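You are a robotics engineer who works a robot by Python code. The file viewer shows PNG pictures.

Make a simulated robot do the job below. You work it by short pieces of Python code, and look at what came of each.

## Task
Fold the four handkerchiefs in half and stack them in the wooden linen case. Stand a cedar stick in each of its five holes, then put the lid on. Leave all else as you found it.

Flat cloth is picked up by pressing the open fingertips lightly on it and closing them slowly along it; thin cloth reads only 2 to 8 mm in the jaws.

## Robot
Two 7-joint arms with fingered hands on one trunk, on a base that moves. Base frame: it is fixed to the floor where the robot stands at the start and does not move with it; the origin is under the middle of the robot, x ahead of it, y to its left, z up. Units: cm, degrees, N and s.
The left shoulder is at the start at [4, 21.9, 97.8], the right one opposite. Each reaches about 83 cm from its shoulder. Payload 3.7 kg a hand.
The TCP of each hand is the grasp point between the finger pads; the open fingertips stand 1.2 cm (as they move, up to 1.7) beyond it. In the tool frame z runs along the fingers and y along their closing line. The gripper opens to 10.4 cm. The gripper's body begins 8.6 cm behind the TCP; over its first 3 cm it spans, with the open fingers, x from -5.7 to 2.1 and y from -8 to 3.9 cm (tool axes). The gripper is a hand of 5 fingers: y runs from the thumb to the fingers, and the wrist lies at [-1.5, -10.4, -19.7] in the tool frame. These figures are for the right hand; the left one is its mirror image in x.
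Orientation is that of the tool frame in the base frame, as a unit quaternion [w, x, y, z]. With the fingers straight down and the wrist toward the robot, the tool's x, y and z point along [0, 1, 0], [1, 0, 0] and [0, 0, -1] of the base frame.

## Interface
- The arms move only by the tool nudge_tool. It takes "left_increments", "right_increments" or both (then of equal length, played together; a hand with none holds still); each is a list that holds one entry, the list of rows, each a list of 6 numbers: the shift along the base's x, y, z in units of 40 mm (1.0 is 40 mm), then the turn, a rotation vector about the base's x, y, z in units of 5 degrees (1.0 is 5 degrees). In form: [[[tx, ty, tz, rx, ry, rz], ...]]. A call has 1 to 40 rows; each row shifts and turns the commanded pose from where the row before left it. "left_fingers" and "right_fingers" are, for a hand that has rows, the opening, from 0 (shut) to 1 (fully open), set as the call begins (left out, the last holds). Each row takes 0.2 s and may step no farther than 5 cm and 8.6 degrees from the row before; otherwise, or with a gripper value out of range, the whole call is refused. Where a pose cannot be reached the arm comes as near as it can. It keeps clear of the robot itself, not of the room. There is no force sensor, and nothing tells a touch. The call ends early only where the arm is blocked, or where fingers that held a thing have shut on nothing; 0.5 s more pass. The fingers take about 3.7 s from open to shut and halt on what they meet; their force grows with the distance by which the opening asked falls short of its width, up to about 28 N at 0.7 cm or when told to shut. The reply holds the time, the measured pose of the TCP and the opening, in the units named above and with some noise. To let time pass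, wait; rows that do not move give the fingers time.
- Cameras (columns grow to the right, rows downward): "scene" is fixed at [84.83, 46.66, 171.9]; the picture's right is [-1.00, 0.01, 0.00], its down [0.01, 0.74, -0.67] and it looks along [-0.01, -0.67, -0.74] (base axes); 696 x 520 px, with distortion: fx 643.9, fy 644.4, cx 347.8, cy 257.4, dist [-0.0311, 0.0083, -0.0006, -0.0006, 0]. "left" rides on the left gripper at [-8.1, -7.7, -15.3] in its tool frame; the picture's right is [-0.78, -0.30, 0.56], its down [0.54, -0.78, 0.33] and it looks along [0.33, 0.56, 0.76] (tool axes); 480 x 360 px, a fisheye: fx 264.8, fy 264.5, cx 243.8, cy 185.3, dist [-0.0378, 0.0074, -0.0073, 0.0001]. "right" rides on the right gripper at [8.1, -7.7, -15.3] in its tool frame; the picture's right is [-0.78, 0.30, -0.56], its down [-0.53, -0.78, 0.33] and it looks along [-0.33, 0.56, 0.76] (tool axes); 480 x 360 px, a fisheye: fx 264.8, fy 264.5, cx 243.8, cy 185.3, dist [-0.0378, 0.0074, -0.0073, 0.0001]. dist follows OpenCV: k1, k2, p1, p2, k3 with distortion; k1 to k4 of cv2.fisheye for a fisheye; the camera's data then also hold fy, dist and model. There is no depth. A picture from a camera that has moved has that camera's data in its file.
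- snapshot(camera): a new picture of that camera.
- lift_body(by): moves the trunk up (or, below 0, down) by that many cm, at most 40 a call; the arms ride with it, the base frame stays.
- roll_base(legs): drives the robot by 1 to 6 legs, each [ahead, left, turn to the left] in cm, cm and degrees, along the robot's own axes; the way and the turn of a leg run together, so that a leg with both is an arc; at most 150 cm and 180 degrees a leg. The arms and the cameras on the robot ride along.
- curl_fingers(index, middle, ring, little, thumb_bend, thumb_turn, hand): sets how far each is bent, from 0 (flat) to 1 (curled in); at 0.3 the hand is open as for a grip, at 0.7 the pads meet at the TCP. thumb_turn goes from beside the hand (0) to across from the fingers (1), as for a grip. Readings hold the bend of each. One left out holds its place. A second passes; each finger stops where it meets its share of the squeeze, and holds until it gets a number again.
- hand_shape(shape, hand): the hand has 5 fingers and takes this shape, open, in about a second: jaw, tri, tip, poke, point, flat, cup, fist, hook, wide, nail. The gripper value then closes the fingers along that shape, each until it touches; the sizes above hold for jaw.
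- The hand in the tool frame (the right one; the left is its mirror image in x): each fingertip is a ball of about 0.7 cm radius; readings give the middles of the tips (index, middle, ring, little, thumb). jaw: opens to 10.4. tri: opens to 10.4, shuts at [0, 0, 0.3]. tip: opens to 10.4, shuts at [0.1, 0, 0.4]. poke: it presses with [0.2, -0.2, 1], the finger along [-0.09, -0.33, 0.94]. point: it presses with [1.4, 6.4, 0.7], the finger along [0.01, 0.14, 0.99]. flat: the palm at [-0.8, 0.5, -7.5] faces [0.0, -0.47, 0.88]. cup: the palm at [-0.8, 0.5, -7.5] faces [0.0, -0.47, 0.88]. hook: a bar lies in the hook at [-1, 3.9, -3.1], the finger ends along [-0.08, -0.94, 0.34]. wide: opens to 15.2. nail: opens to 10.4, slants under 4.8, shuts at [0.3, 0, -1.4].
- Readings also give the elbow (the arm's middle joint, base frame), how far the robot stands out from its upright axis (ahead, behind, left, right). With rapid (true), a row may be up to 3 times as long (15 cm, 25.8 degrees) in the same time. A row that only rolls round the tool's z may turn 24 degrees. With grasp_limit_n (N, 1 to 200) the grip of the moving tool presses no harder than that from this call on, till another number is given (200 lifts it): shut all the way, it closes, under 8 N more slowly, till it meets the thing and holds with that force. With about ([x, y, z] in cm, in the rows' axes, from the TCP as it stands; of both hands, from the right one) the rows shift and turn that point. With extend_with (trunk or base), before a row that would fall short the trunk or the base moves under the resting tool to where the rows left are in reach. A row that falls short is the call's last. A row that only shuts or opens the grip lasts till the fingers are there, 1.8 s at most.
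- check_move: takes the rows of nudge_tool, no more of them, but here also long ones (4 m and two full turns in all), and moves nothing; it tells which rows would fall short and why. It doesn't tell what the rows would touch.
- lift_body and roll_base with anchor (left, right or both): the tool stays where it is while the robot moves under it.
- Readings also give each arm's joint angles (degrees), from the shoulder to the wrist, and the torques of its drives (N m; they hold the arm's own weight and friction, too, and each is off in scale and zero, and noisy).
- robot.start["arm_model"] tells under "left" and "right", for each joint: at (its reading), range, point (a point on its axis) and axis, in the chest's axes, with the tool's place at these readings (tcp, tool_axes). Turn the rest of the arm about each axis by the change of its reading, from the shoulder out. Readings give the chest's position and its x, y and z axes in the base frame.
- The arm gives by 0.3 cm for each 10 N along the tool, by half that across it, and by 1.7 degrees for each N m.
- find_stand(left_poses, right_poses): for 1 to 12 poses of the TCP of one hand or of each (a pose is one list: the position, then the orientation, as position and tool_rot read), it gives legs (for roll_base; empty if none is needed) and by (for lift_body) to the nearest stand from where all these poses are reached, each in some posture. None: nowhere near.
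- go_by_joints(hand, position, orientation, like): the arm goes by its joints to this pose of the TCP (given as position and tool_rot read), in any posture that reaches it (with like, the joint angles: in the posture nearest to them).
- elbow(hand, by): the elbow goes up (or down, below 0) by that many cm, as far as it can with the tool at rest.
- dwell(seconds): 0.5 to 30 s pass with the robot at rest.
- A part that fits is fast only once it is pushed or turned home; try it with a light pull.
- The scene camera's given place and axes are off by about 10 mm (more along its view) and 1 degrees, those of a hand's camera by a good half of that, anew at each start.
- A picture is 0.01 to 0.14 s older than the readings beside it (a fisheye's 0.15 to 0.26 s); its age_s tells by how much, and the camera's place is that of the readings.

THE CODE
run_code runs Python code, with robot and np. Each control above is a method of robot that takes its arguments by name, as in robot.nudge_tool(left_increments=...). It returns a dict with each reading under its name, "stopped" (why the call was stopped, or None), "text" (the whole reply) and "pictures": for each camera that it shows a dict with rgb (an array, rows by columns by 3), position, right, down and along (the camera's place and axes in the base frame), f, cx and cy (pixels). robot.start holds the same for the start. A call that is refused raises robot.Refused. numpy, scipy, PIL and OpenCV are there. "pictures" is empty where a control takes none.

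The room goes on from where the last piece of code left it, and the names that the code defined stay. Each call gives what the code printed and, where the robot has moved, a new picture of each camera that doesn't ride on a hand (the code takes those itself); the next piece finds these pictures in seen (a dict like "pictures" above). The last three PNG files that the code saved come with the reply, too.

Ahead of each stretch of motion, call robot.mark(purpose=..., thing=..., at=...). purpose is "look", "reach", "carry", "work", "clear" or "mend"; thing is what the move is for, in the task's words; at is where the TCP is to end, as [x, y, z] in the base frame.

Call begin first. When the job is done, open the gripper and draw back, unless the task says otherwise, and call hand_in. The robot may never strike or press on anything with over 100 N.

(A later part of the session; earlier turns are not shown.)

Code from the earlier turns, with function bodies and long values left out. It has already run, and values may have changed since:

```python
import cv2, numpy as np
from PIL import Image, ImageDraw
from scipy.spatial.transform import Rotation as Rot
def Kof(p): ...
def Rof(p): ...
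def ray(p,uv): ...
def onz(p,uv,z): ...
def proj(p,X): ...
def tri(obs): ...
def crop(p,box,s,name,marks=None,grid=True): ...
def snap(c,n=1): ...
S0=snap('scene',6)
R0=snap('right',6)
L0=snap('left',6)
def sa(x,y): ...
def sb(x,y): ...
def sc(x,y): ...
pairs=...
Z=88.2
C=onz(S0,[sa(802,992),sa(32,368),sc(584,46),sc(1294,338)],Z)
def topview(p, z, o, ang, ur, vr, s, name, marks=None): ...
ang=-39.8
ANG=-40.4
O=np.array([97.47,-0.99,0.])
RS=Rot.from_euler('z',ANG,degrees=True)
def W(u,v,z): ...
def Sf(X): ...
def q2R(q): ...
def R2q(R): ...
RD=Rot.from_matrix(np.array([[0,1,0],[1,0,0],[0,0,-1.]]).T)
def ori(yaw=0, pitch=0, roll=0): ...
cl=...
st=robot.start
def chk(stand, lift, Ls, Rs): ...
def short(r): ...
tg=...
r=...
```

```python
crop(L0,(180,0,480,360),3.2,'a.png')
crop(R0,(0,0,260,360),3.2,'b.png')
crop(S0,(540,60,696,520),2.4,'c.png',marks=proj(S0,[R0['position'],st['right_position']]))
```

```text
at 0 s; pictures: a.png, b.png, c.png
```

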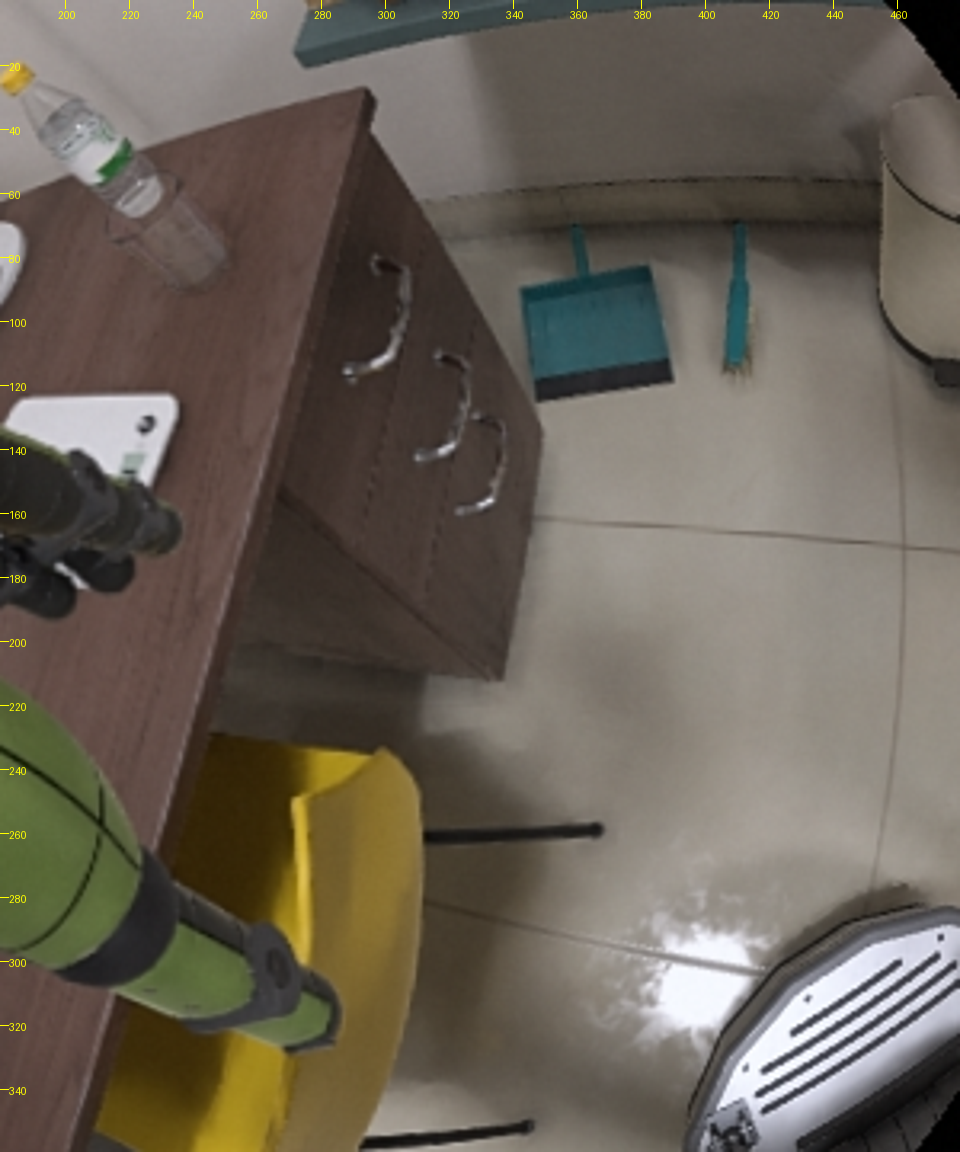

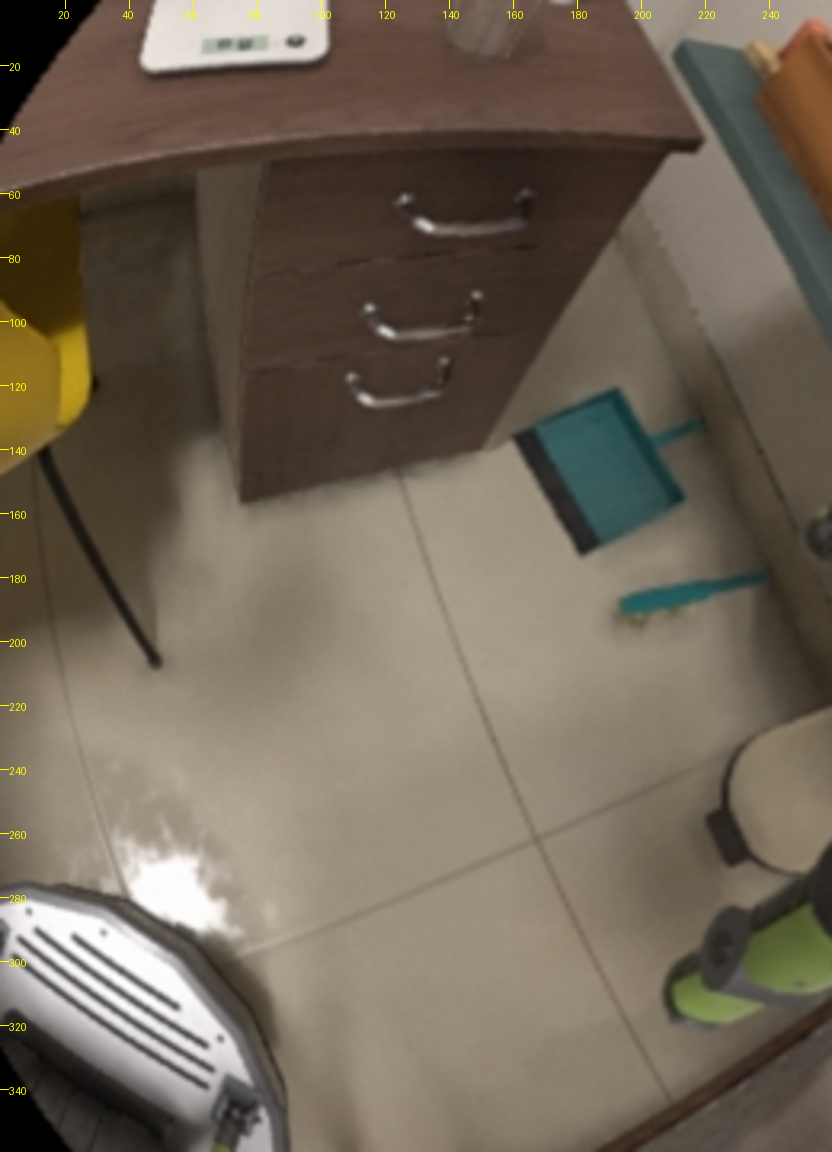

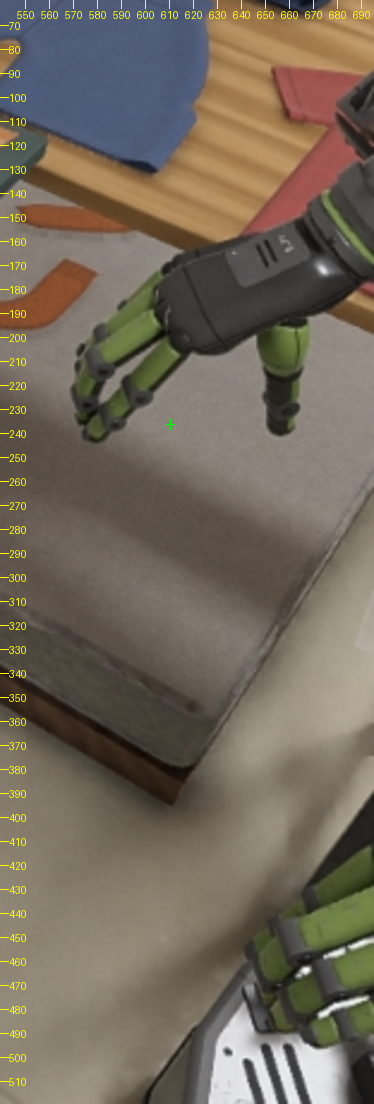

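```python
print('chair legs',Sf(onz(L0,[(367,258.5),(345,351.5)],0)))
for z in (45,60,80): print('chair back',z,Sf(onz(L0,[(272,249),(276,290),(311,270),(300,335)],z)))
print('desk',Sf(onz(L0,[(336,212)],0)),Sf(tri([(L0,(294,26.5)),(R0,(219.5,43))])[0]))
print('bed',Sf(onz(S0,[(613,395),(406,272)],0)))
print('base',onz(S0,[(600,510),(612,490),(640,462)],12),onz(R0,[(20,278),(50,288),(75,310),(88,340)],12))
def full(stand,lift,name,half=7.5):
    u,v,z=tg[name]
    path=[((u,v,100),0),((u,v,89.5),0),((u,v,108),0),((9,-22.4,108),10),((6,-22.4,100),10),((17,-22.4,91.5),25),((19,-22.4,102),15)]
    return short(chk(stand,lift,[((p[0],p[1]+half,p[2]),ori(0,a)) for p,a in path],[((p[0],p[1]-half,p[2]),ori(0,a)) for p,a in path]))
for stand in [(-27,-49,0),(-29,-49,0)]:
  for lift in (10,15,20):
    for n in ('white','orange','purple'):
        print(stand,lift,n,full(stand,lift,n)[:330])
```

```text
chair legs [[-44.55 -13.89   0.  ]
 [-88.04 -17.55   0.  ]]
chair back 45 [[-50.54   9.57  45.  ]
 [-62.66   4.    45.  ]
 [-53.68  -5.13  45.  ]
 [-73.57  -8.23  45.  ]]
chair back 60 [[-50.62   1.22  60.  ]
 [-60.3   -3.22  60.  ]
 [-53.13 -10.51  60.  ]
 [-69.   -12.98  60.  ]]
chair back 80 [[-50.74  -9.92  80.  ]
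 [-57.14 -12.86  80.  ]
 [-52.4  -17.69  80.  ]
 [-62.9  -19.32  80.  ]]
desk [[-25.94   6.06   0.  ]] [12.05  2.75 74.79]
bed [[ -38.14 -100.45    0.  ]
 [  39.8   -99.94    0.  ]]
base [[ 21.42 -13.4   12.  ]
 [ 16.99 -18.44  12.  ]
 [  7.48 -25.81  12.  ]] [[ 21.92  11.76  12.  ]
 [ 26.03  -0.93  12.  ]
 [ 23.79 -13.23  12.  ]
 [ 15.04 -22.19  12.  ]]
(-27, -49, 0) 10 white every row is in reach
(-27, -49, 0) 10 orange left hand would fall short: row 3 (row 3: the arm would meet the robot's body; short by 5.8 cm and 0.0 degrees; another posture of the arm reaches the last pose; with extend_with the robot looks for a place from which the rows are in reach)
(-27, -49, 0) 10 purple every row is in reach
(-27, -49, 0) 15 white every row is in reach
(-27, -49, 0) 15 orange left hand would fall short: row 3 (row 3: the arm would meet the robot's body; short by 1.2 cm and 0.0 degrees; another posture of the arm reaches the last pose; with extend_with the robot looks for a place from which the rows are in reach)
(-27, -49, 0) 15 purple every row is in reach
(-27, -49, 0) 20 white every row is in reach
(-27, -49, 0) 20 orange every row is in reach
(-27, -49, 0) 20 purple every row is in reach
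(-29, -49, 0) 10 white every row is in reach
(-29, -49, 0) 10 orange left hand would fall short: row 3 (row 3: the arm would meet the robot's body; short by 6.6 cm and 0.0 degrees; another posture of the arm reaches the last pose; with extend_with the robot looks for a place from which the rows are in reach)
(-29, -49, 0) 10 purple left hand would fall short: row 3 (row 3: the arm is stretched; short by 4.4 cm and 0.0 degrees; another posture of the arm reaches the last pose; with extend_with the robot looks for a place from which the rows are in reach)
(-29, -49, 0) 15 white every row is in reach
(-29, -49, 0) 15 orange left hand would fall short: row 3 (row 3: the arm would meet the robot's body; short by 1.2 cm and 0.0 degrees; another posture of the arm reaches the last pose; with extend_with the robot looks for a place from which the rows are in reach)
(-29, -49, 0) 15 purple every row is in reach
(-29, -49, 0) 20 white every row is in reach
(-29, -49, 0) 20 orange every row is in reach
(-29, -49, 0) 20 purple every row is in reach
at 0 s; pictures: scene
```

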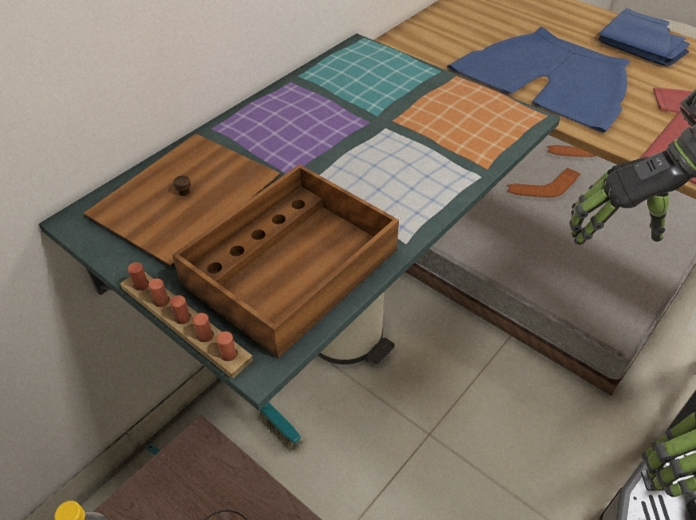

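```python
LOG=[]   # (tag, readings, pictures)
def show(r):
    print('stopped',r['stopped'],'t',r['clock'],'base',r['robot x, y, heading'],'baseS',Sf(list(r['robot x, y, heading'][:2])+[0])[:2],'chest z',r['chest position'][2])
    for h in('left','right'):
        e=(RS.inv()*q2R(r[h+'_tool_rot'])*RD.inv()).as_euler('ZYX',degrees=True)
        print(' ',h,Sf(r[h+'_position']),'ypr',e,'w',r[h+'_grip_width'],'q',r[h+'_joint angles'])
def look(tag,n=4,cams=('scene','left','right')):
    P={c:snap(c,n) for c in cams}; LOG.append((tag,last,P)); return P
LOG.append(('start',st,{'scene':S0,'left':L0,'right':R0}))
robot.mark(purpose='reach',thing='handkerchiefs on the shelf',at=[float(x) for x in W(18,-52,123)])
last=robot.lift_body(by=20); show(last)
P1=look('lifted')
last=robot.roll_base(legs=[[24,-7,-40.2]]); show(last); print(last['stands out'])
P2=look('half')
crop(P2['left'],(0,0,480,360),2.5,'a.png');crop(P2['right'],(0,0,480,360),2.5,'b.png')
```

```text
stopped None t 3.1 base [0.08, -0.22, -0.2] baseS [-74.67 -62.53] chest z 117.7
  left [-50.42 -20.72 123.87] ypr [40.72  0.   -0.16] w 10.37 q [122.9, 42.7, -80.6, 104.3, 88.6, -97.1, 61.6]
  right [-27.73 -48.7  122.89] ypr [40.56  0.   -0.16] w 10.37 q [120.1, 49.9, -77.5, 108.1, -92.2, 98.1, -122.8]
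stopped None t 5.9 base [20.02, -13.84, -39.8] baseS [-50.65 -59.98] chest z 117.7
  left [ -5.06 -43.87 123.9 ] ypr [ 1.07  0.05 -0.1 ] w 10.37 q [122.9, 42.7, -80.6, 104.3, 88.6, -97.2, 61.6]
  right [ -5.34 -79.89 122.94] ypr [ 1.07 -0.01 -0.26] w 10.37 q [120.1, 49.9, -77.5, 108.0, -92.1, 98.2, -122.9]
[53.0, 33.0, 49.0, 52.0]
at 6 s; pictures: scene, a.png, b.png
```

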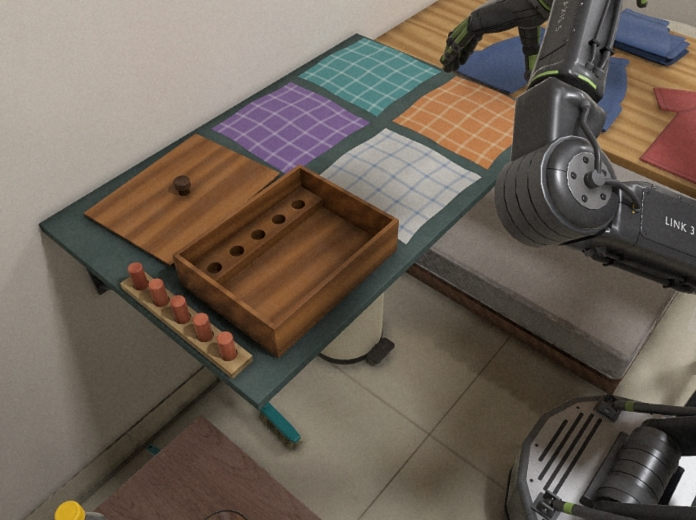

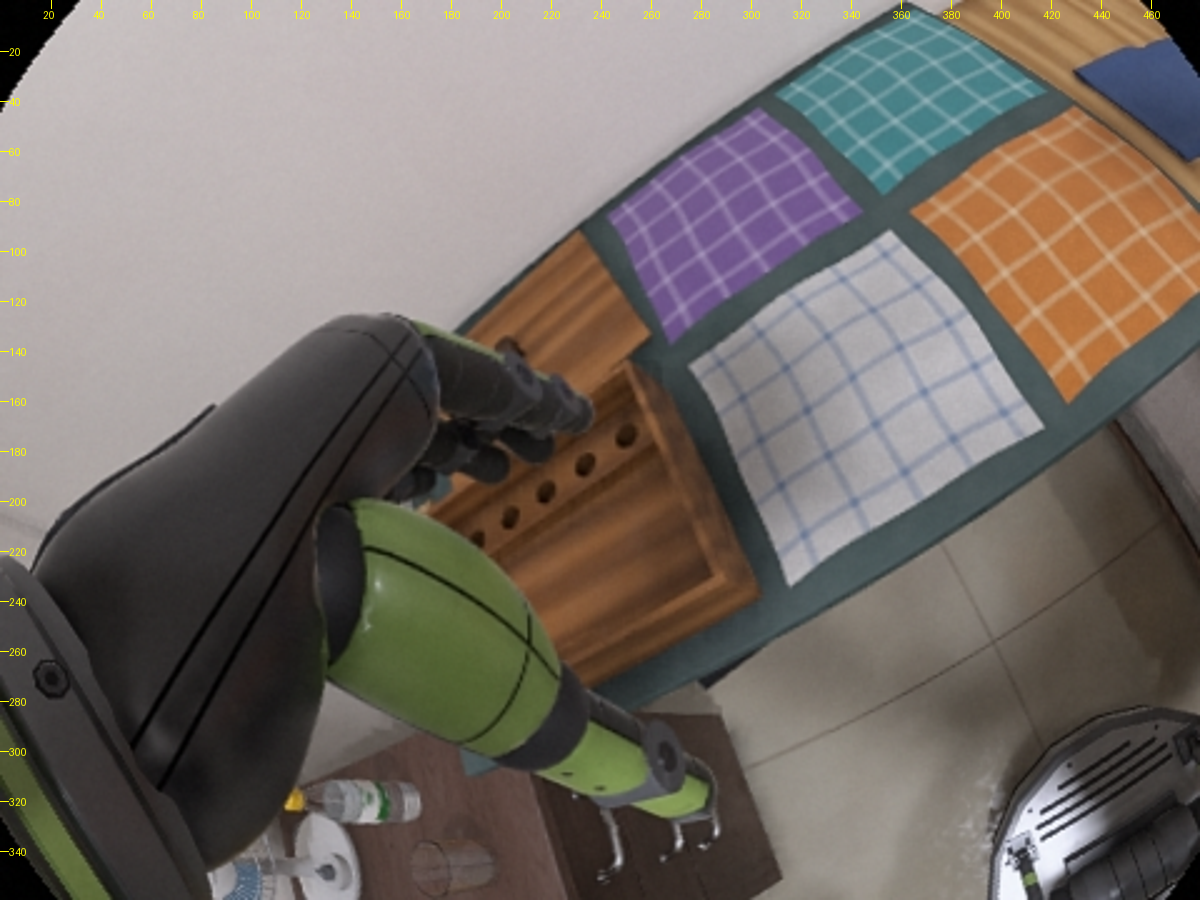

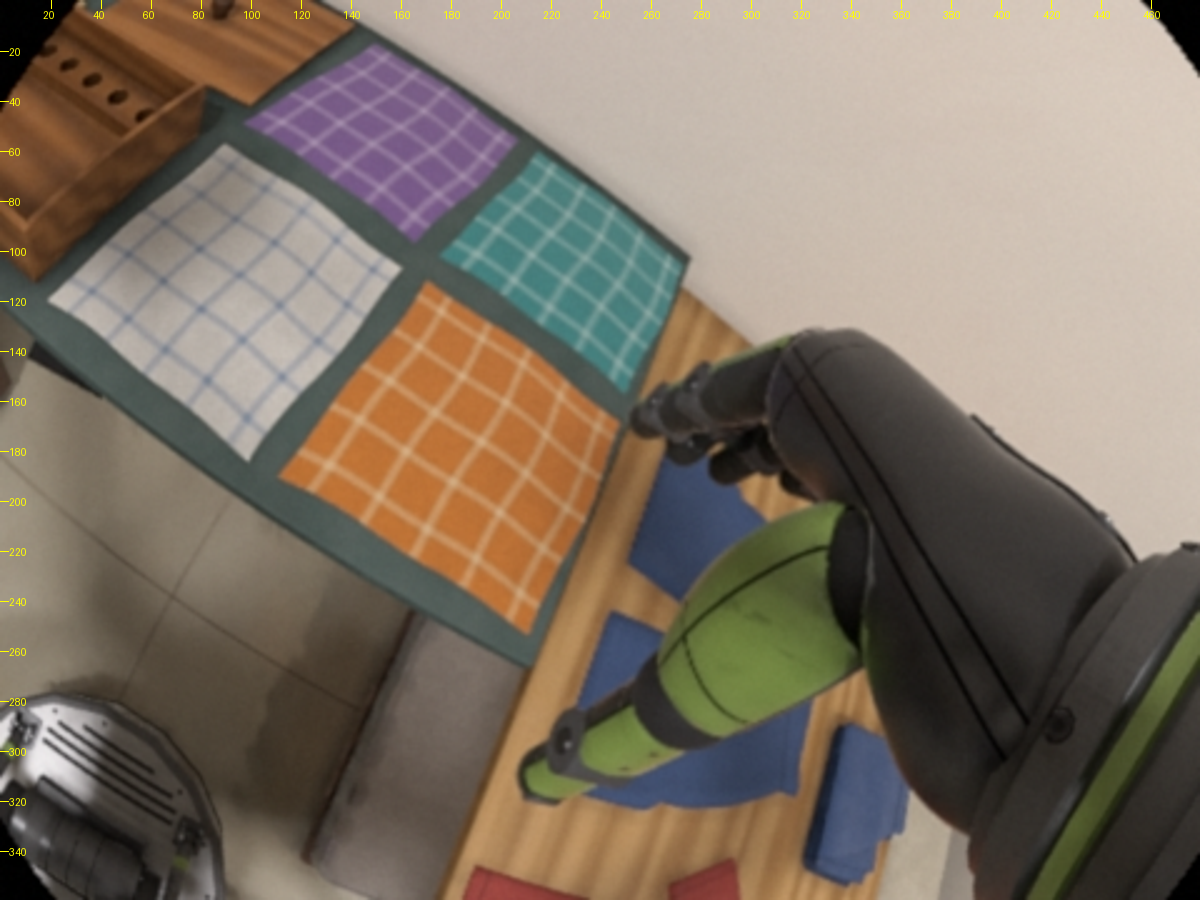

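```python
def leg_to(u,v,hd=None):
    x,y,h=last['robot x, y, heading']; T=W(u,v,0)
    d=Rot.from_euler('z',-h,degrees=True).apply([T[0]-x,T[1]-y,0])
    return [float(d[0]),float(d[1]),0.0 if hd is None else float(ANG+hd-h)]
lg=leg_to(-27,-51); print(lg)
last=robot.roll_base(legs=[lg]); show(last); print(last['stands out'])
P3=look('stand')
crop(P3['left'],(0,0,480,360),2.5,'a.png');crop(P3['right'],(0,0,480,360),2.5,'b.png')
```

```text
[23.745568701139344, 8.734474036784087, 0.0]
stopped None t 8.5 base [43.06, -22.23, -39.3] baseS [-27.67 -51.44] chest z 117.72
  left [ 17.95 -34.64 123.9 ] ypr [ 1.22  0.1  -0.21] w 10.37 q [122.9, 42.7, -80.5, 104.3, 88.7, -97.2, 61.6]
  right [ 17.7  -70.65 122.94] ypr [ 1.22 -0.01 -0.26] w 10.37 q [120.1, 49.9, -77.5, 108.0, -92.1, 98.2, -122.9]
[53.0, 33.0, 49.0, 52.0]
at 8 s; pictures: scene, a.png, b.png
```

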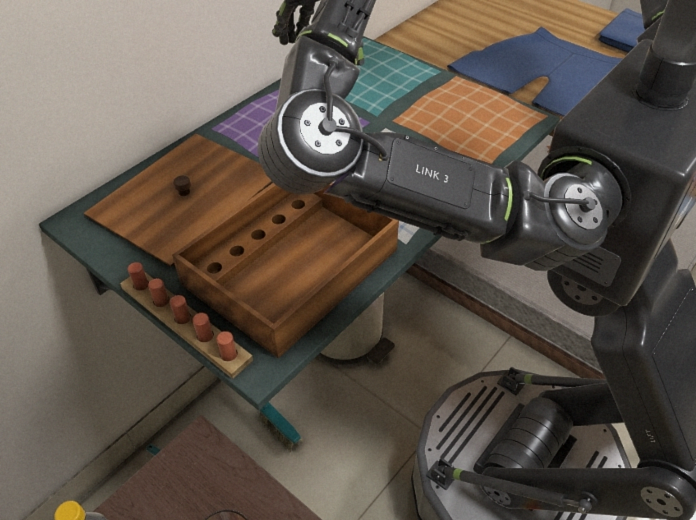

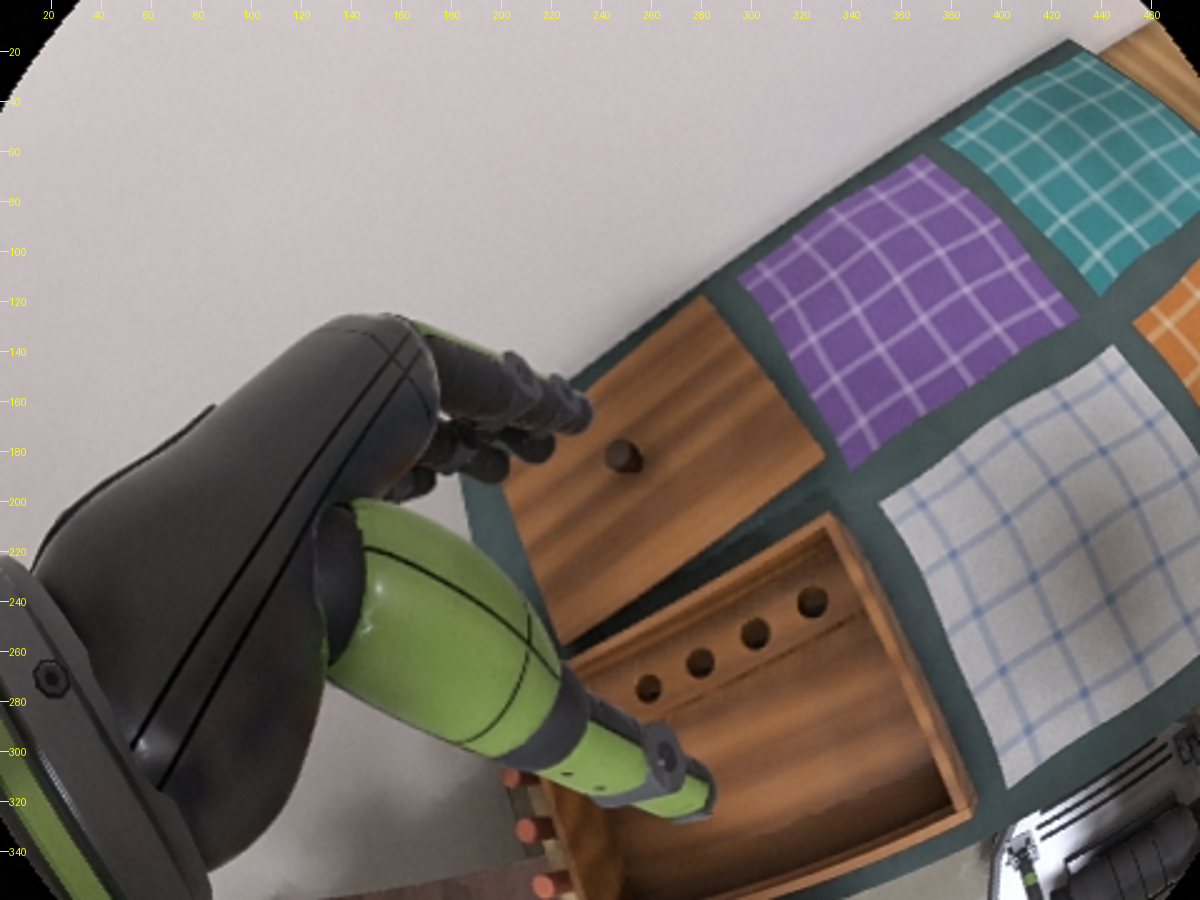

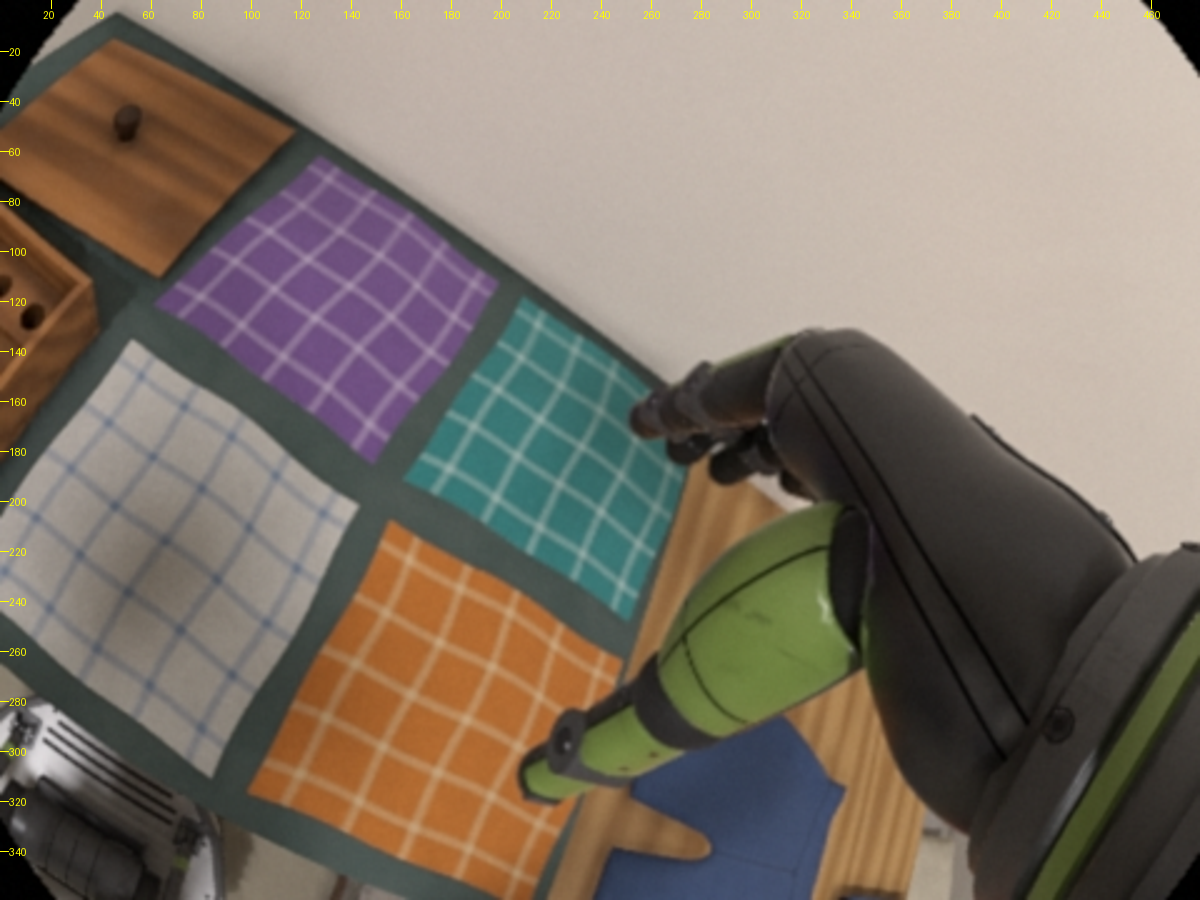

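```python
from scipy import ndimage as ndi
from scipy.optimize import least_squares
def rect(p,z,ur,vr,s):
    U=np.arange(ur[1],ur[0],-1/s);V=np.arange(vr[1],vr[0],-1/s);VV,UU=np.meshgrid(V,U)
    X=O+RS.apply(np.c_[UU.ravel(),VV.ravel(),np.full(UU.size,z)])
    uv=proj(p,X).reshape(len(U),len(V),2).astype(np.float32)
    return cv2.remap(p['rgb'],uv[...,0],uv[...,1],cv2.INTER_CUBIC),U,V,uv
CC={'white':[(2.47,-39.5),(1.96,-63.9),(26.9,-40.1),(26.4,-64.48)],'orange':[(2.25,-66.75),(1.62,-91),(26.98,-67.38),(26.21,-91.43)],
'purple':[(30.7,-39.6),(30.22,-63.84),(54.99,-40.2),(54.48,-64.32)],'teal':[(30.33,-66.49),(29.92,-90.75),(54.87,-67.18),(54.39,-91.32)]}
GP={}
for k,c in CC.items():
    c=np.array(c)
    for i,a in enumerate((.1,.3,.5,.7,.9)):
        for j,b in enumerate((.1,.3,.5,.7,.9)):
            GP[(k,i,j)]=(1-a)*((1-b)*c[0]+b*c[1])+a*((1-b)*c[2]+b*c[3])
def colok(k,rgb):
    r,g,b=np.moveaxis(rgb.astype(float),-1,0)
    if k=='white': return (rgb.min(-1)>70)&(rgb.max(-1)-rgb.min(-1)<55)&(g<np.maximum(r,b)+6)
    if k=='orange': return (r>g+15)&(r>110)
    if k=='purple': return (b>g+5)&(r>g)&(b>70)
    return (g>r+5)&(g>80)&(b>r)
def cross(p,k,uv0,z,rad=1.7,s=10):
    c=np.array(uv0,float)
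    for it,rd in enumerate((rad,0.7)):
        im,U,V,uv=rect(p,z,(c[0]-rd-1.4,c[0]+rd+1.4),(c[1]-rd-1.4,c[1]+rd+1.4),s)
        f=im.astype(float); g=(f[...,2]-f[...,0]-0.5*f.mean(-1)) if k=='white' else f.mean(-1)
        g=ndi.gaussian_filter(g,1.8)
        H=-ndi.gaussian_filter(g,(2,7),order=(2,0),mode='nearest');Vv=-ndi.gaussian_filter(g,(7,2),order=(0,2),mode='nearest')
        sc_=np.minimum(H,Vv)+0.5*(H+Vv)
        m=14; sub=sc_[m:-m,m:-m]; i,j=np.unravel_index(sub.argmax(),sub.shape); i+=m;j+=m
        di=0.5*(sc_[i-1,j]-sc_[i+1,j])/(sc_[i-1,j]-2*sc_[i,j]+sc_[i+1,j]);dj=0.5*(sc_[i,j-1]-sc_[i,j+1])/(sc_[i,j-1]-2*sc_[i,j]+sc_[i,j+1])
        if abs(di)>1 or abs(dj)>1: return None
        c=np.array([U[i]-di/s,V[j]-dj/s])
    h,w=p['rgb'].shape[:2]
    if uv.min()<1 or uv[...,0].max()>w-2 or uv[...,1].max()>h-2: return None
    if colok(k,im[7:-7,7:-7]).mean()<0.97 or min(H[i,j],Vv[i,j])<0.08: return None
    return proj(p,W(c[0],c[1],z))[0],c
OBS=[]  # (log index, camera, key, pixel)
def detect(li,cam,p=None,cloths=('white','orange','purple','teal'),z=88.4,rad=1.7):
    p=p or LOG[li][2][cam]; out=[]
    for key,g in GP.items():
        if key[0] not in cloths: continue
        r=cross(p,key[0],g,z,rad)
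        if r: out.append((li,cam,key,r[0],r[1]-g))
    if out: print(LOG[li][0],cam,len(out),np.median([o[4] for o in out],0),np.std([o[4] for o in out],0))
    return [o[:4] for o in out]
print([l[0] for l in LOG])
OBS+=detect(0,'scene')
for li in (1,2,3):
    for c in('left','right'): OBS+=detect(li,c)
crop(P3['left'],(200,0,480,360),3,'a.png',marks=[o[3] for o in OBS if o[0]==3 and o[1]=='left'])
crop(P2['right'],(0,0,300,280),3.5,'b.png',marks=[o[3] for o in OBS if o[0]==2 and o[1]=='right'])
crop(S0,(190,20,580,260),3,'c.png',marks=[o[3] for o in OBS if o[1]=='scene'])
```

```text
['start', 'lifted', 'half', 'stand']
start scene 93 [ 0.77 -0.44] [0.28 0.22]
code11:32: RuntimeWarning: invalid value encountered in scalar divide
  di=0.5*(sc_[i-1,j]-sc_[i+1,j])/(sc_[i-1,j]-2*sc_[i,j]+sc_[i+1,j]);dj=0.5*(sc_[i,j-1]-sc_[i,j+1])/(sc_[i,j-1]-2*sc_[i,j]+sc_[i,j+1])
Traceback (most recent call last):
  File "code11", line 51, in <module>
    for c in('left','right'): OBS+=detect(li,c)
                                   ~~~~~~^^^^^^
  File "code11", line 44, in detect
    r=cross(p,key[0],g,z,rad)
  File "code11", line 26, in cross
    im,U,V,uv=rect(p,z,(c[0]-rd-1.4,c[0]+rd+1.4),(c[1]-rd-1.4,c[1]+rd+1.4),s)
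              ~~~~^^^^^^^^^^^^^^^^^^^^^^^^^^^^^^^^^^^^^^^^^^^^^^^^^^^^^^^^^^^
  File "code11", line 5, in rect
    U=np.arange(ur[1],ur[0],-1/s);V=np.arange(vr[1],vr[0],-1/s);VV,UU=np.meshgrid(V,U)
ValueError: arange: cannot compute length
at 8 s; pictures: none, as the robot has not moved
```

```python
_cross=cross
def cross2(p,k,g,z,rad):
    uv=proj(p,W(g[0],g[1],z))[0];h,w=p['rgb'].shape[:2]
    if not(5<uv[0]<w-5 and 5<uv[1]<h-5): return None
    try:
        with np.errstate(all='ignore'): return _cross(p,k,g,z,rad)
    except ValueError: return None
for key in GP: GP[key]=GP[key]+[0.6,-0.3]
def detect(li,cam,p=None,cloths=('white','orange','purple','teal'),z=88.4,rad=1.7):
    p=p or LOG[li][2][cam]; out=[]
    for key,g in GP.items():
        if key[0] not in cloths: continue
        r=cross2(p,key[0],g,z,rad)
        if r: out.append((li,cam,key,r[0],r[1]-g))
    if out: print(LOG[li][0],cam,len(out),np.median([o[4] for o in out],0),np.std([o[4] for o in out],0))
    return [o[:4] for o in out]
OBS=detect(0,'scene')
for li in (2,3):
    for c in('left','right'): OBS+=detect(li,c)
crop(P3['left'],(200,0,480,360),3,'a.png',marks=[o[3] for o in OBS if o[0]==3 and o[1]=='left'])
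crop(P2['right'],(0,0,300,280),3.5,'b.png',marks=[o[3] for o in OBS if o[0]==2 and o[1]=='right'])
crop(S0,(190,20,580,260),3,'c.png',marks=[o[3] for o in OBS if o[1]=='scene'])
```

```text
start scene 94 [ 0.17 -0.14] [0.28 0.22]
half left 27 [-1.09 -1.5 ] [0.93 0.31]
half right 50 [ 1.39 -1.17] [0.57 0.26]
stand left 19 [-1.2  -1.41] [0.78 0.61]
stand right 20 [-1.43 -0.99] [0.99 0.16]
at 8 s; pictures: a.png, b.png, c.png
```

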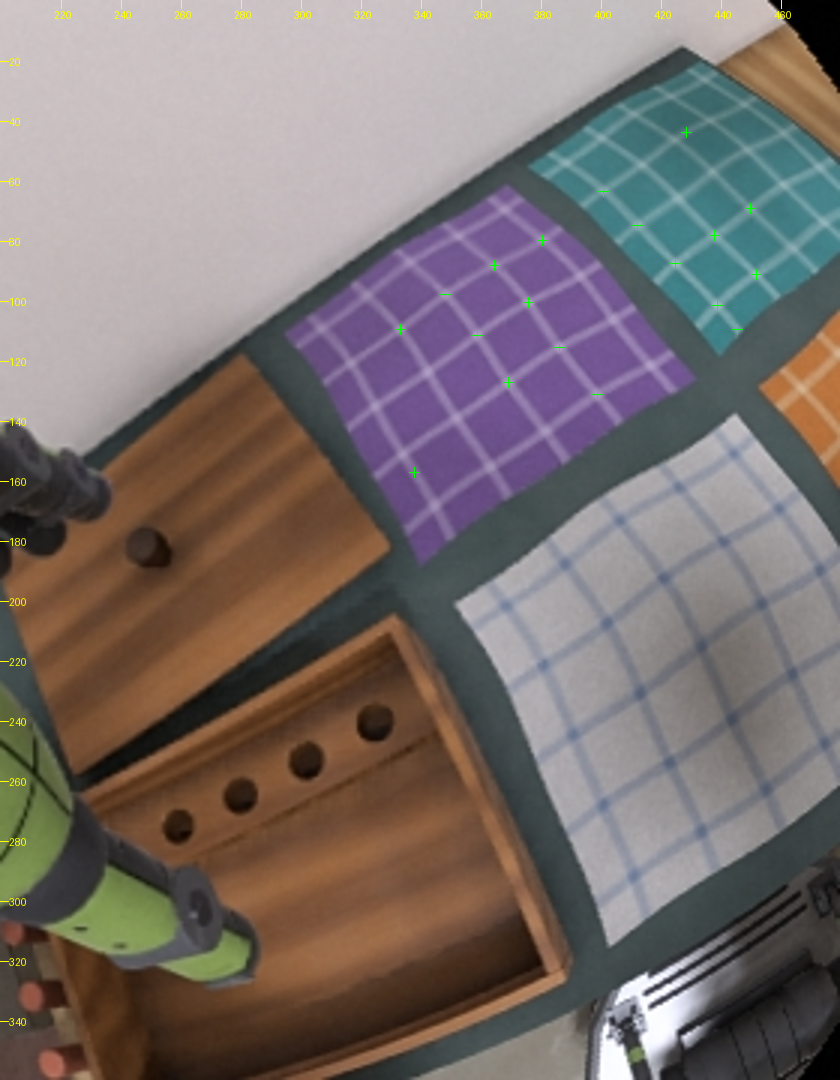

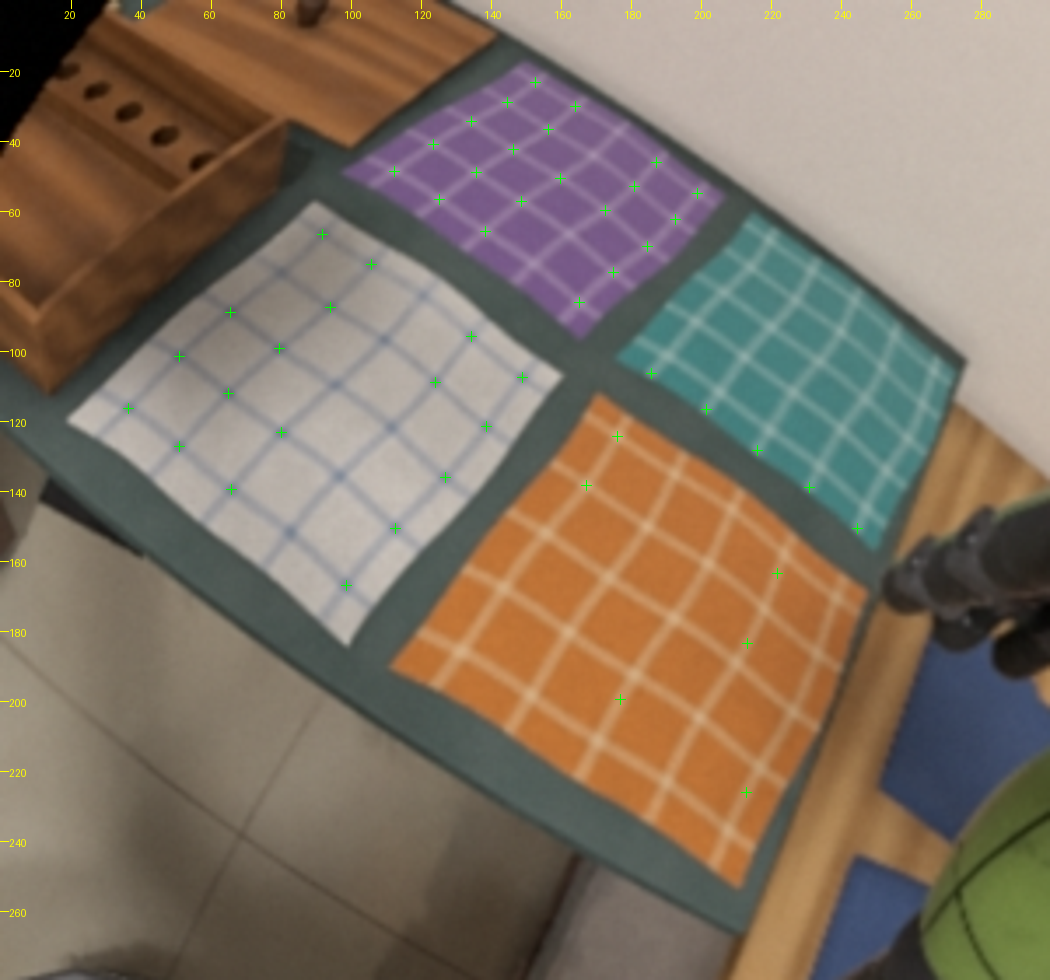

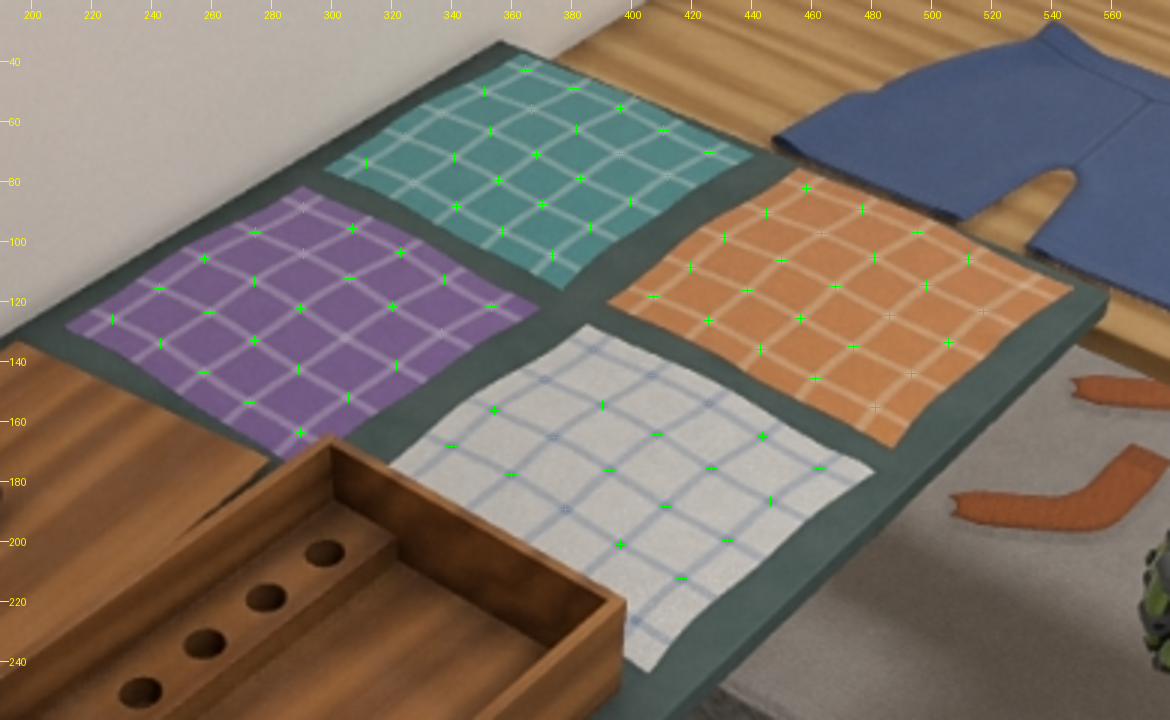

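```python
def h25(x,y): return (x/2.5-.5,y/2.5-.5)
# corners: NL,NR,FL,FR
MAN={(2,'left'):{'wNL':(791,587),'wNR':(1045,427),'wFL':(688,366),'wFR':(890,229),'pNL':(670,346),'pNR':(864,212),'pFL':(607,215),'pFR':(759,107),'tNL':(882,196),'tFL':(773,93),'tNR':(1048,92),'oNL':(1068,404),'oFL':(908,211),'oFR':(1074,105)},
(2,'right'):{'wNL':(47,300),'wNR':(249,462),'wFL':(225,143),'wFR':(403,268),'pNL':(243,123),'pNR':(415,243),'pFL':(373,43),'pFR':(519,140),'tNL':(440,256),'tFL':(538,150),'tNR':(626,395),'oNL':(278,476),'oFL':(427,280),'oNR':(529,634)},
(3,'left'):{'wNL':(1007,790),'wFL':(878,503),'wFR':(1113,345),'pNL':(849,472),'pNR':(1080,316),'pFL':(737,277),'pFR':(923,153),'tNL':(1100,297),'tFL':(939,139),'oFL':(1131,321)},
(3,'right'):{'wNR':(212,779),'wFL':(132,338),'wFR':(359,506),'pNL':(154,304),'pNR':(374,464),'pFL':(319,154),'pFR':(499,284),'tNL':(403,481),'tFL':(523,296),'tNR':(627,622),'oNL':(247,791),'oFL':(389,519)}}
SC={'wFR':sc(686,378),'wNR':sc(1021,550),'wNL':sc(758,785),'oFL':sc(707,353),'oFR':sc(931,196),'oNR':sc(1254,337),'oNL':sc(1043,523),'pFL':sc(76,381),'pFR':sc(352,217),'pNR':sc(631,359),'tFL':sc(377,197),'tFR':sc(607,61),'tNR':sc(880,181),'tNL':sc(656,339)}
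COR=[(0,'scene',k,np.array(v)) for k,v in SC.items()]
for (li,c),d in MAN.items():
    for k,v in d.items(): COR.append((li,c,k,np.array(h25(*v))))
for k in('wNL','wFR','pFL','pNR','tNL'):
    print(k,[ (li,c,Sf(onz(LOG[li][2][c],uv,88.4))[0,:2].round(1).tolist()) for li,c,kk,uv in COR if kk==k])
def adj(p,d):
    # d: 3 shifts (cm) and 3 turns (deg) in the camera's own axes
    R=Rof(p); q=dict(p); q['position']=np.array(p['position'])+R@d[:3]
    R2=R@Rot.from_rotvec(np.radians(d[3:6])).as_matrix(); q['right'],q['down'],q['along']=R2.T; return q
def BA(obs,extra=None,zs=88.4,verbose=True,sv=(0.15,0.15)):
    keys=sorted({o[2] for o in obs},key=str); ki={k:i for i,k in enumerate(keys)}
    views=sorted({(o[0],o[1]) for o in obs}); hv=[v for v in views if v[1]!='scene']
    X0=np.zeros((len(keys),2))
    for o in obs: X0[ki[o[2]]]=onz(LOG[o[0]][2][o[1]],o[3],zs)[0,:2]
    G={v:([ki[o[2]] for o in obs if (o[0],o[1])==v],np.array([o[3] for o in obs if (o[0],o[1])==v])) for v in views}
    n0=19+6*len(hv)
    def cams(x):
        M={'scene':x[0:6],'left':x[6:12],'right':x[12:18]}; out={}
        for v in views:
            p=adj(LOG[v[0]][2][v[1]],M[v[1]])
            if v in hv: i=19+6*hv.index(v); p=adj(p,x[i:i+6])
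            out[v]=p
        return M,out
    def f(x):
        M,cs=cams(x); X=np.c_[x[n0:].reshape(-1,2),np.full(len(keys),x[18])]; r=[]
        for v in views: r.append(((proj(cs[v],X[G[v][0]])-G[v][1])/0.4).ravel())
        r.append(x[0:6]/[.7,.7,1.2,.7,.7,.7]); r.append(x[6:18]/np.tile([.35,.35,.6,.4,.4,.4],2))
        r.append(x[19:n0]/np.tile([sv[0]]*3+[sv[1]]*3,len(hv)))
        if extra: r.append(extra(M))
        return np.concatenate(r)
    x0=np.r_[np.zeros(18),zs,np.zeros(6*len(hv)),X0.ravel()]
    s=least_squares(f,x0,x_scale=1.0); s=least_squares(f,s.x,loss='soft_l1',f_scale=2.0,max_nfev=30); x=s.x; M,cs=cams(x)
    X=np.c_[x[n0:].reshape(-1,2),np.full(len(keys),x[18])]
    if verbose:
        cov=np.linalg.inv(s.jac.T@s.jac); print('z',x[18],'+-',np.sqrt(cov[18,18])); print(M)
        for v in views: print(v,len(G[v][0]),'rms',np.sqrt(np.mean((proj(cs[v],X[G[v][0]])-G[v][1])**2)).round(2), x[19+6*hv.index(v):25+6*hv.index(v)] if v in hv else '')
    return M,cs,{k:X[ki[k]] for k in keys},x[18]
M,cs,PT,zc=BA(COR)
for k in PT: print(k,Sf(PT[k]))
```

```text
wNL [(0, 'scene', [2.5, -39.5]), (2, 'left', [3.9, -40.6]), (2, 'right', [3.6, -40.8]), (3, 'left', [4.1, -40.5])]
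wFR [(0, 'scene', [26.4, -64.5]), (2, 'left', [29.1, -65.6]), (2, 'right', [28.2, -65.4]), (3, 'left', [29.2, -65.8]), (3, 'right', [28.9, -65.3])]
pFL [(0, 'scene', [55.0, -40.2]), (2, 'left', [57.6, -40.5]), (2, 'right', [56.0, -40.7]), (3, 'left', [58.1, -40.5]), (3, 'right', [57.2, -40.6])]
pNR [(0, 'scene', [30.2, -63.8]), (2, 'left', [32.9, -64.8]), (2, 'right', [31.8, -64.6]), (3, 'left', [33.1, -65.1]), (3, 'right', [32.7, -64.6])]
tNL [(0, 'scene', [30.3, -66.5]), (2, 'left', [33.3, -67.5]), (2, 'right', [32.3, -67.5]), (3, 'left', [33.5, -68.0]), (3, 'right', [32.9, -67.4])]
z 87.84820980748411 +- 0.5032570015711741
{'scene': array([ 0.22,  0.28, -0.47,  0.43, -0.75, -0.42]), 'left': array([ 0.17,  0.14,  0.65,  0.08, -0.3 ,  0.5 ]), 'right': array([ 0.25, -0.2 , -0.45, -0.12, -0.06,  0.32])}
(0, 'scene') 14 rms 0.2 
(2, 'left') 14 rms 0.24 [-0.06 -0.03 -0.03  0.05 -0.04  0.07]
(2, 'right') 14 rms 0.25 [ 0.04 -0.01  0.03  0.03 -0.02  0.09]
(3, 'left') 10 rms 0.21 [ 0.09  0.05  0.06 -0.04  0.   -0.01]
(3, 'right') 12 rms 0.24 [-0.   -0.02 -0.06 -0.04  0.01 -0.04]
oFL [ 29.8  -68.02  87.85]
oFR [ 29.49 -92.81  87.85]
oNL [  4.55 -67.53  87.85]
oNR [  4.33 -92.38  87.85]
pFL [ 58.18 -40.19  87.85]
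pFR [ 58.05 -64.95  87.85]
pNL [ 33.15 -39.62  87.85]
pNR [ 33.05 -64.47  87.85]
tFL [ 58.61 -67.79  87.85]
tFR [ 58.47 -92.59  87.85]
tNL [ 33.35 -67.32  87.85]
tNR [ 33.16 -92.11  87.85]
wFL [ 29.46 -40.38  87.85]
wFR [ 29.21 -65.21  87.85]
wNL [  4.3  -39.92  87.85]
wNR [  4.11 -64.77  87.85]
at 8 s; pictures: none, as the robot has not moved
```

```python
for k,n in(('white','w'),('orange','o'),('purple','p'),('teal','t')):
    c=np.array([Sf(PT[n+s])[:2] for s in('NL','NR','FL','FR')])
    for i,a in enumerate((.1,.3,.5,.7,.9)):
        for j,b in enumerate((.1,.3,.5,.7,.9)):
            GP[(k,i,j)]=(1-a)*((1-b)*c[0]+b*c[1])+a*((1-b)*c[2]+b*c[3])+[0.5,-0.4]
OBS=[]
for v in cs: OBS+=detect(v[0],v[1],p=cs[v],z=zc,rad=1.2)
def tipsW(r,h): return np.array(r[h+'_position'])+q2R(r[h+'_tool_rot']).apply(np.array(r[h+'_fingertips']))
def circ(p,X,rad,box,s,name,extra=None):
    crop(p,box,s,name); im=Image.open(name); d=ImageDraw.Draw(im)
    for x in np.array(X).reshape(-1,3):
        a=x-np.array(p['position']);a/=np.linalg.norm(a);b=np.cross(a,[0,0,1.]);b/=np.linalg.norm(b);c=np.cross(a,b)
        t=np.linspace(0,2*np.pi,24)[:,None];uv=proj(p,x+rad*(np.cos(t)*b+np.sin(t)*c))
        d.line([((u-box[0]+.5)*s,(v-box[1]+.5)*s) for u,v in uv],fill=(255,0,0))
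    im.save(name)
circ(adj(P2['left'],M['left']),tipsW(LOG[2][1],'left'),0.7,(160,130,310,340),5,'a.png')
circ(adj(P2['right'],M['right']),tipsW(LOG[2][1],'right'),0.7,(180,130,330,340),5,'b.png')
print(LOG[2][1]['left_fingertips'],LOG[2][1]['right_fingertips'])
```

```text
start scene 95 [ 0.27 -0.04] [0.28 0.22]
half left 97 [ 0.23 -0.1 ] [0.28 0.22]
half right 100 [ 0.2  -0.14] [0.27 0.23]
stand left 68 [ 0.28 -0.13] [0.27 0.21]
stand right 91 [ 0.27 -0.15] [0.26 0.22]
[[-0.54, 5.76, 0.32], [1.1, 5.85, 0.35], [2.76, 6.0, -0.05], [4.31, 5.75, -1.92], [-0.04, -5.88, 0.2]] [[0.62, 5.74, 0.26], [-1.13, 5.89, 0.37], [-2.74, 5.91, 0.0], [-4.26, 5.72, -1.89], [0.03, -5.94, 0.22]]
at 8 s; pictures: a.png, b.png
```

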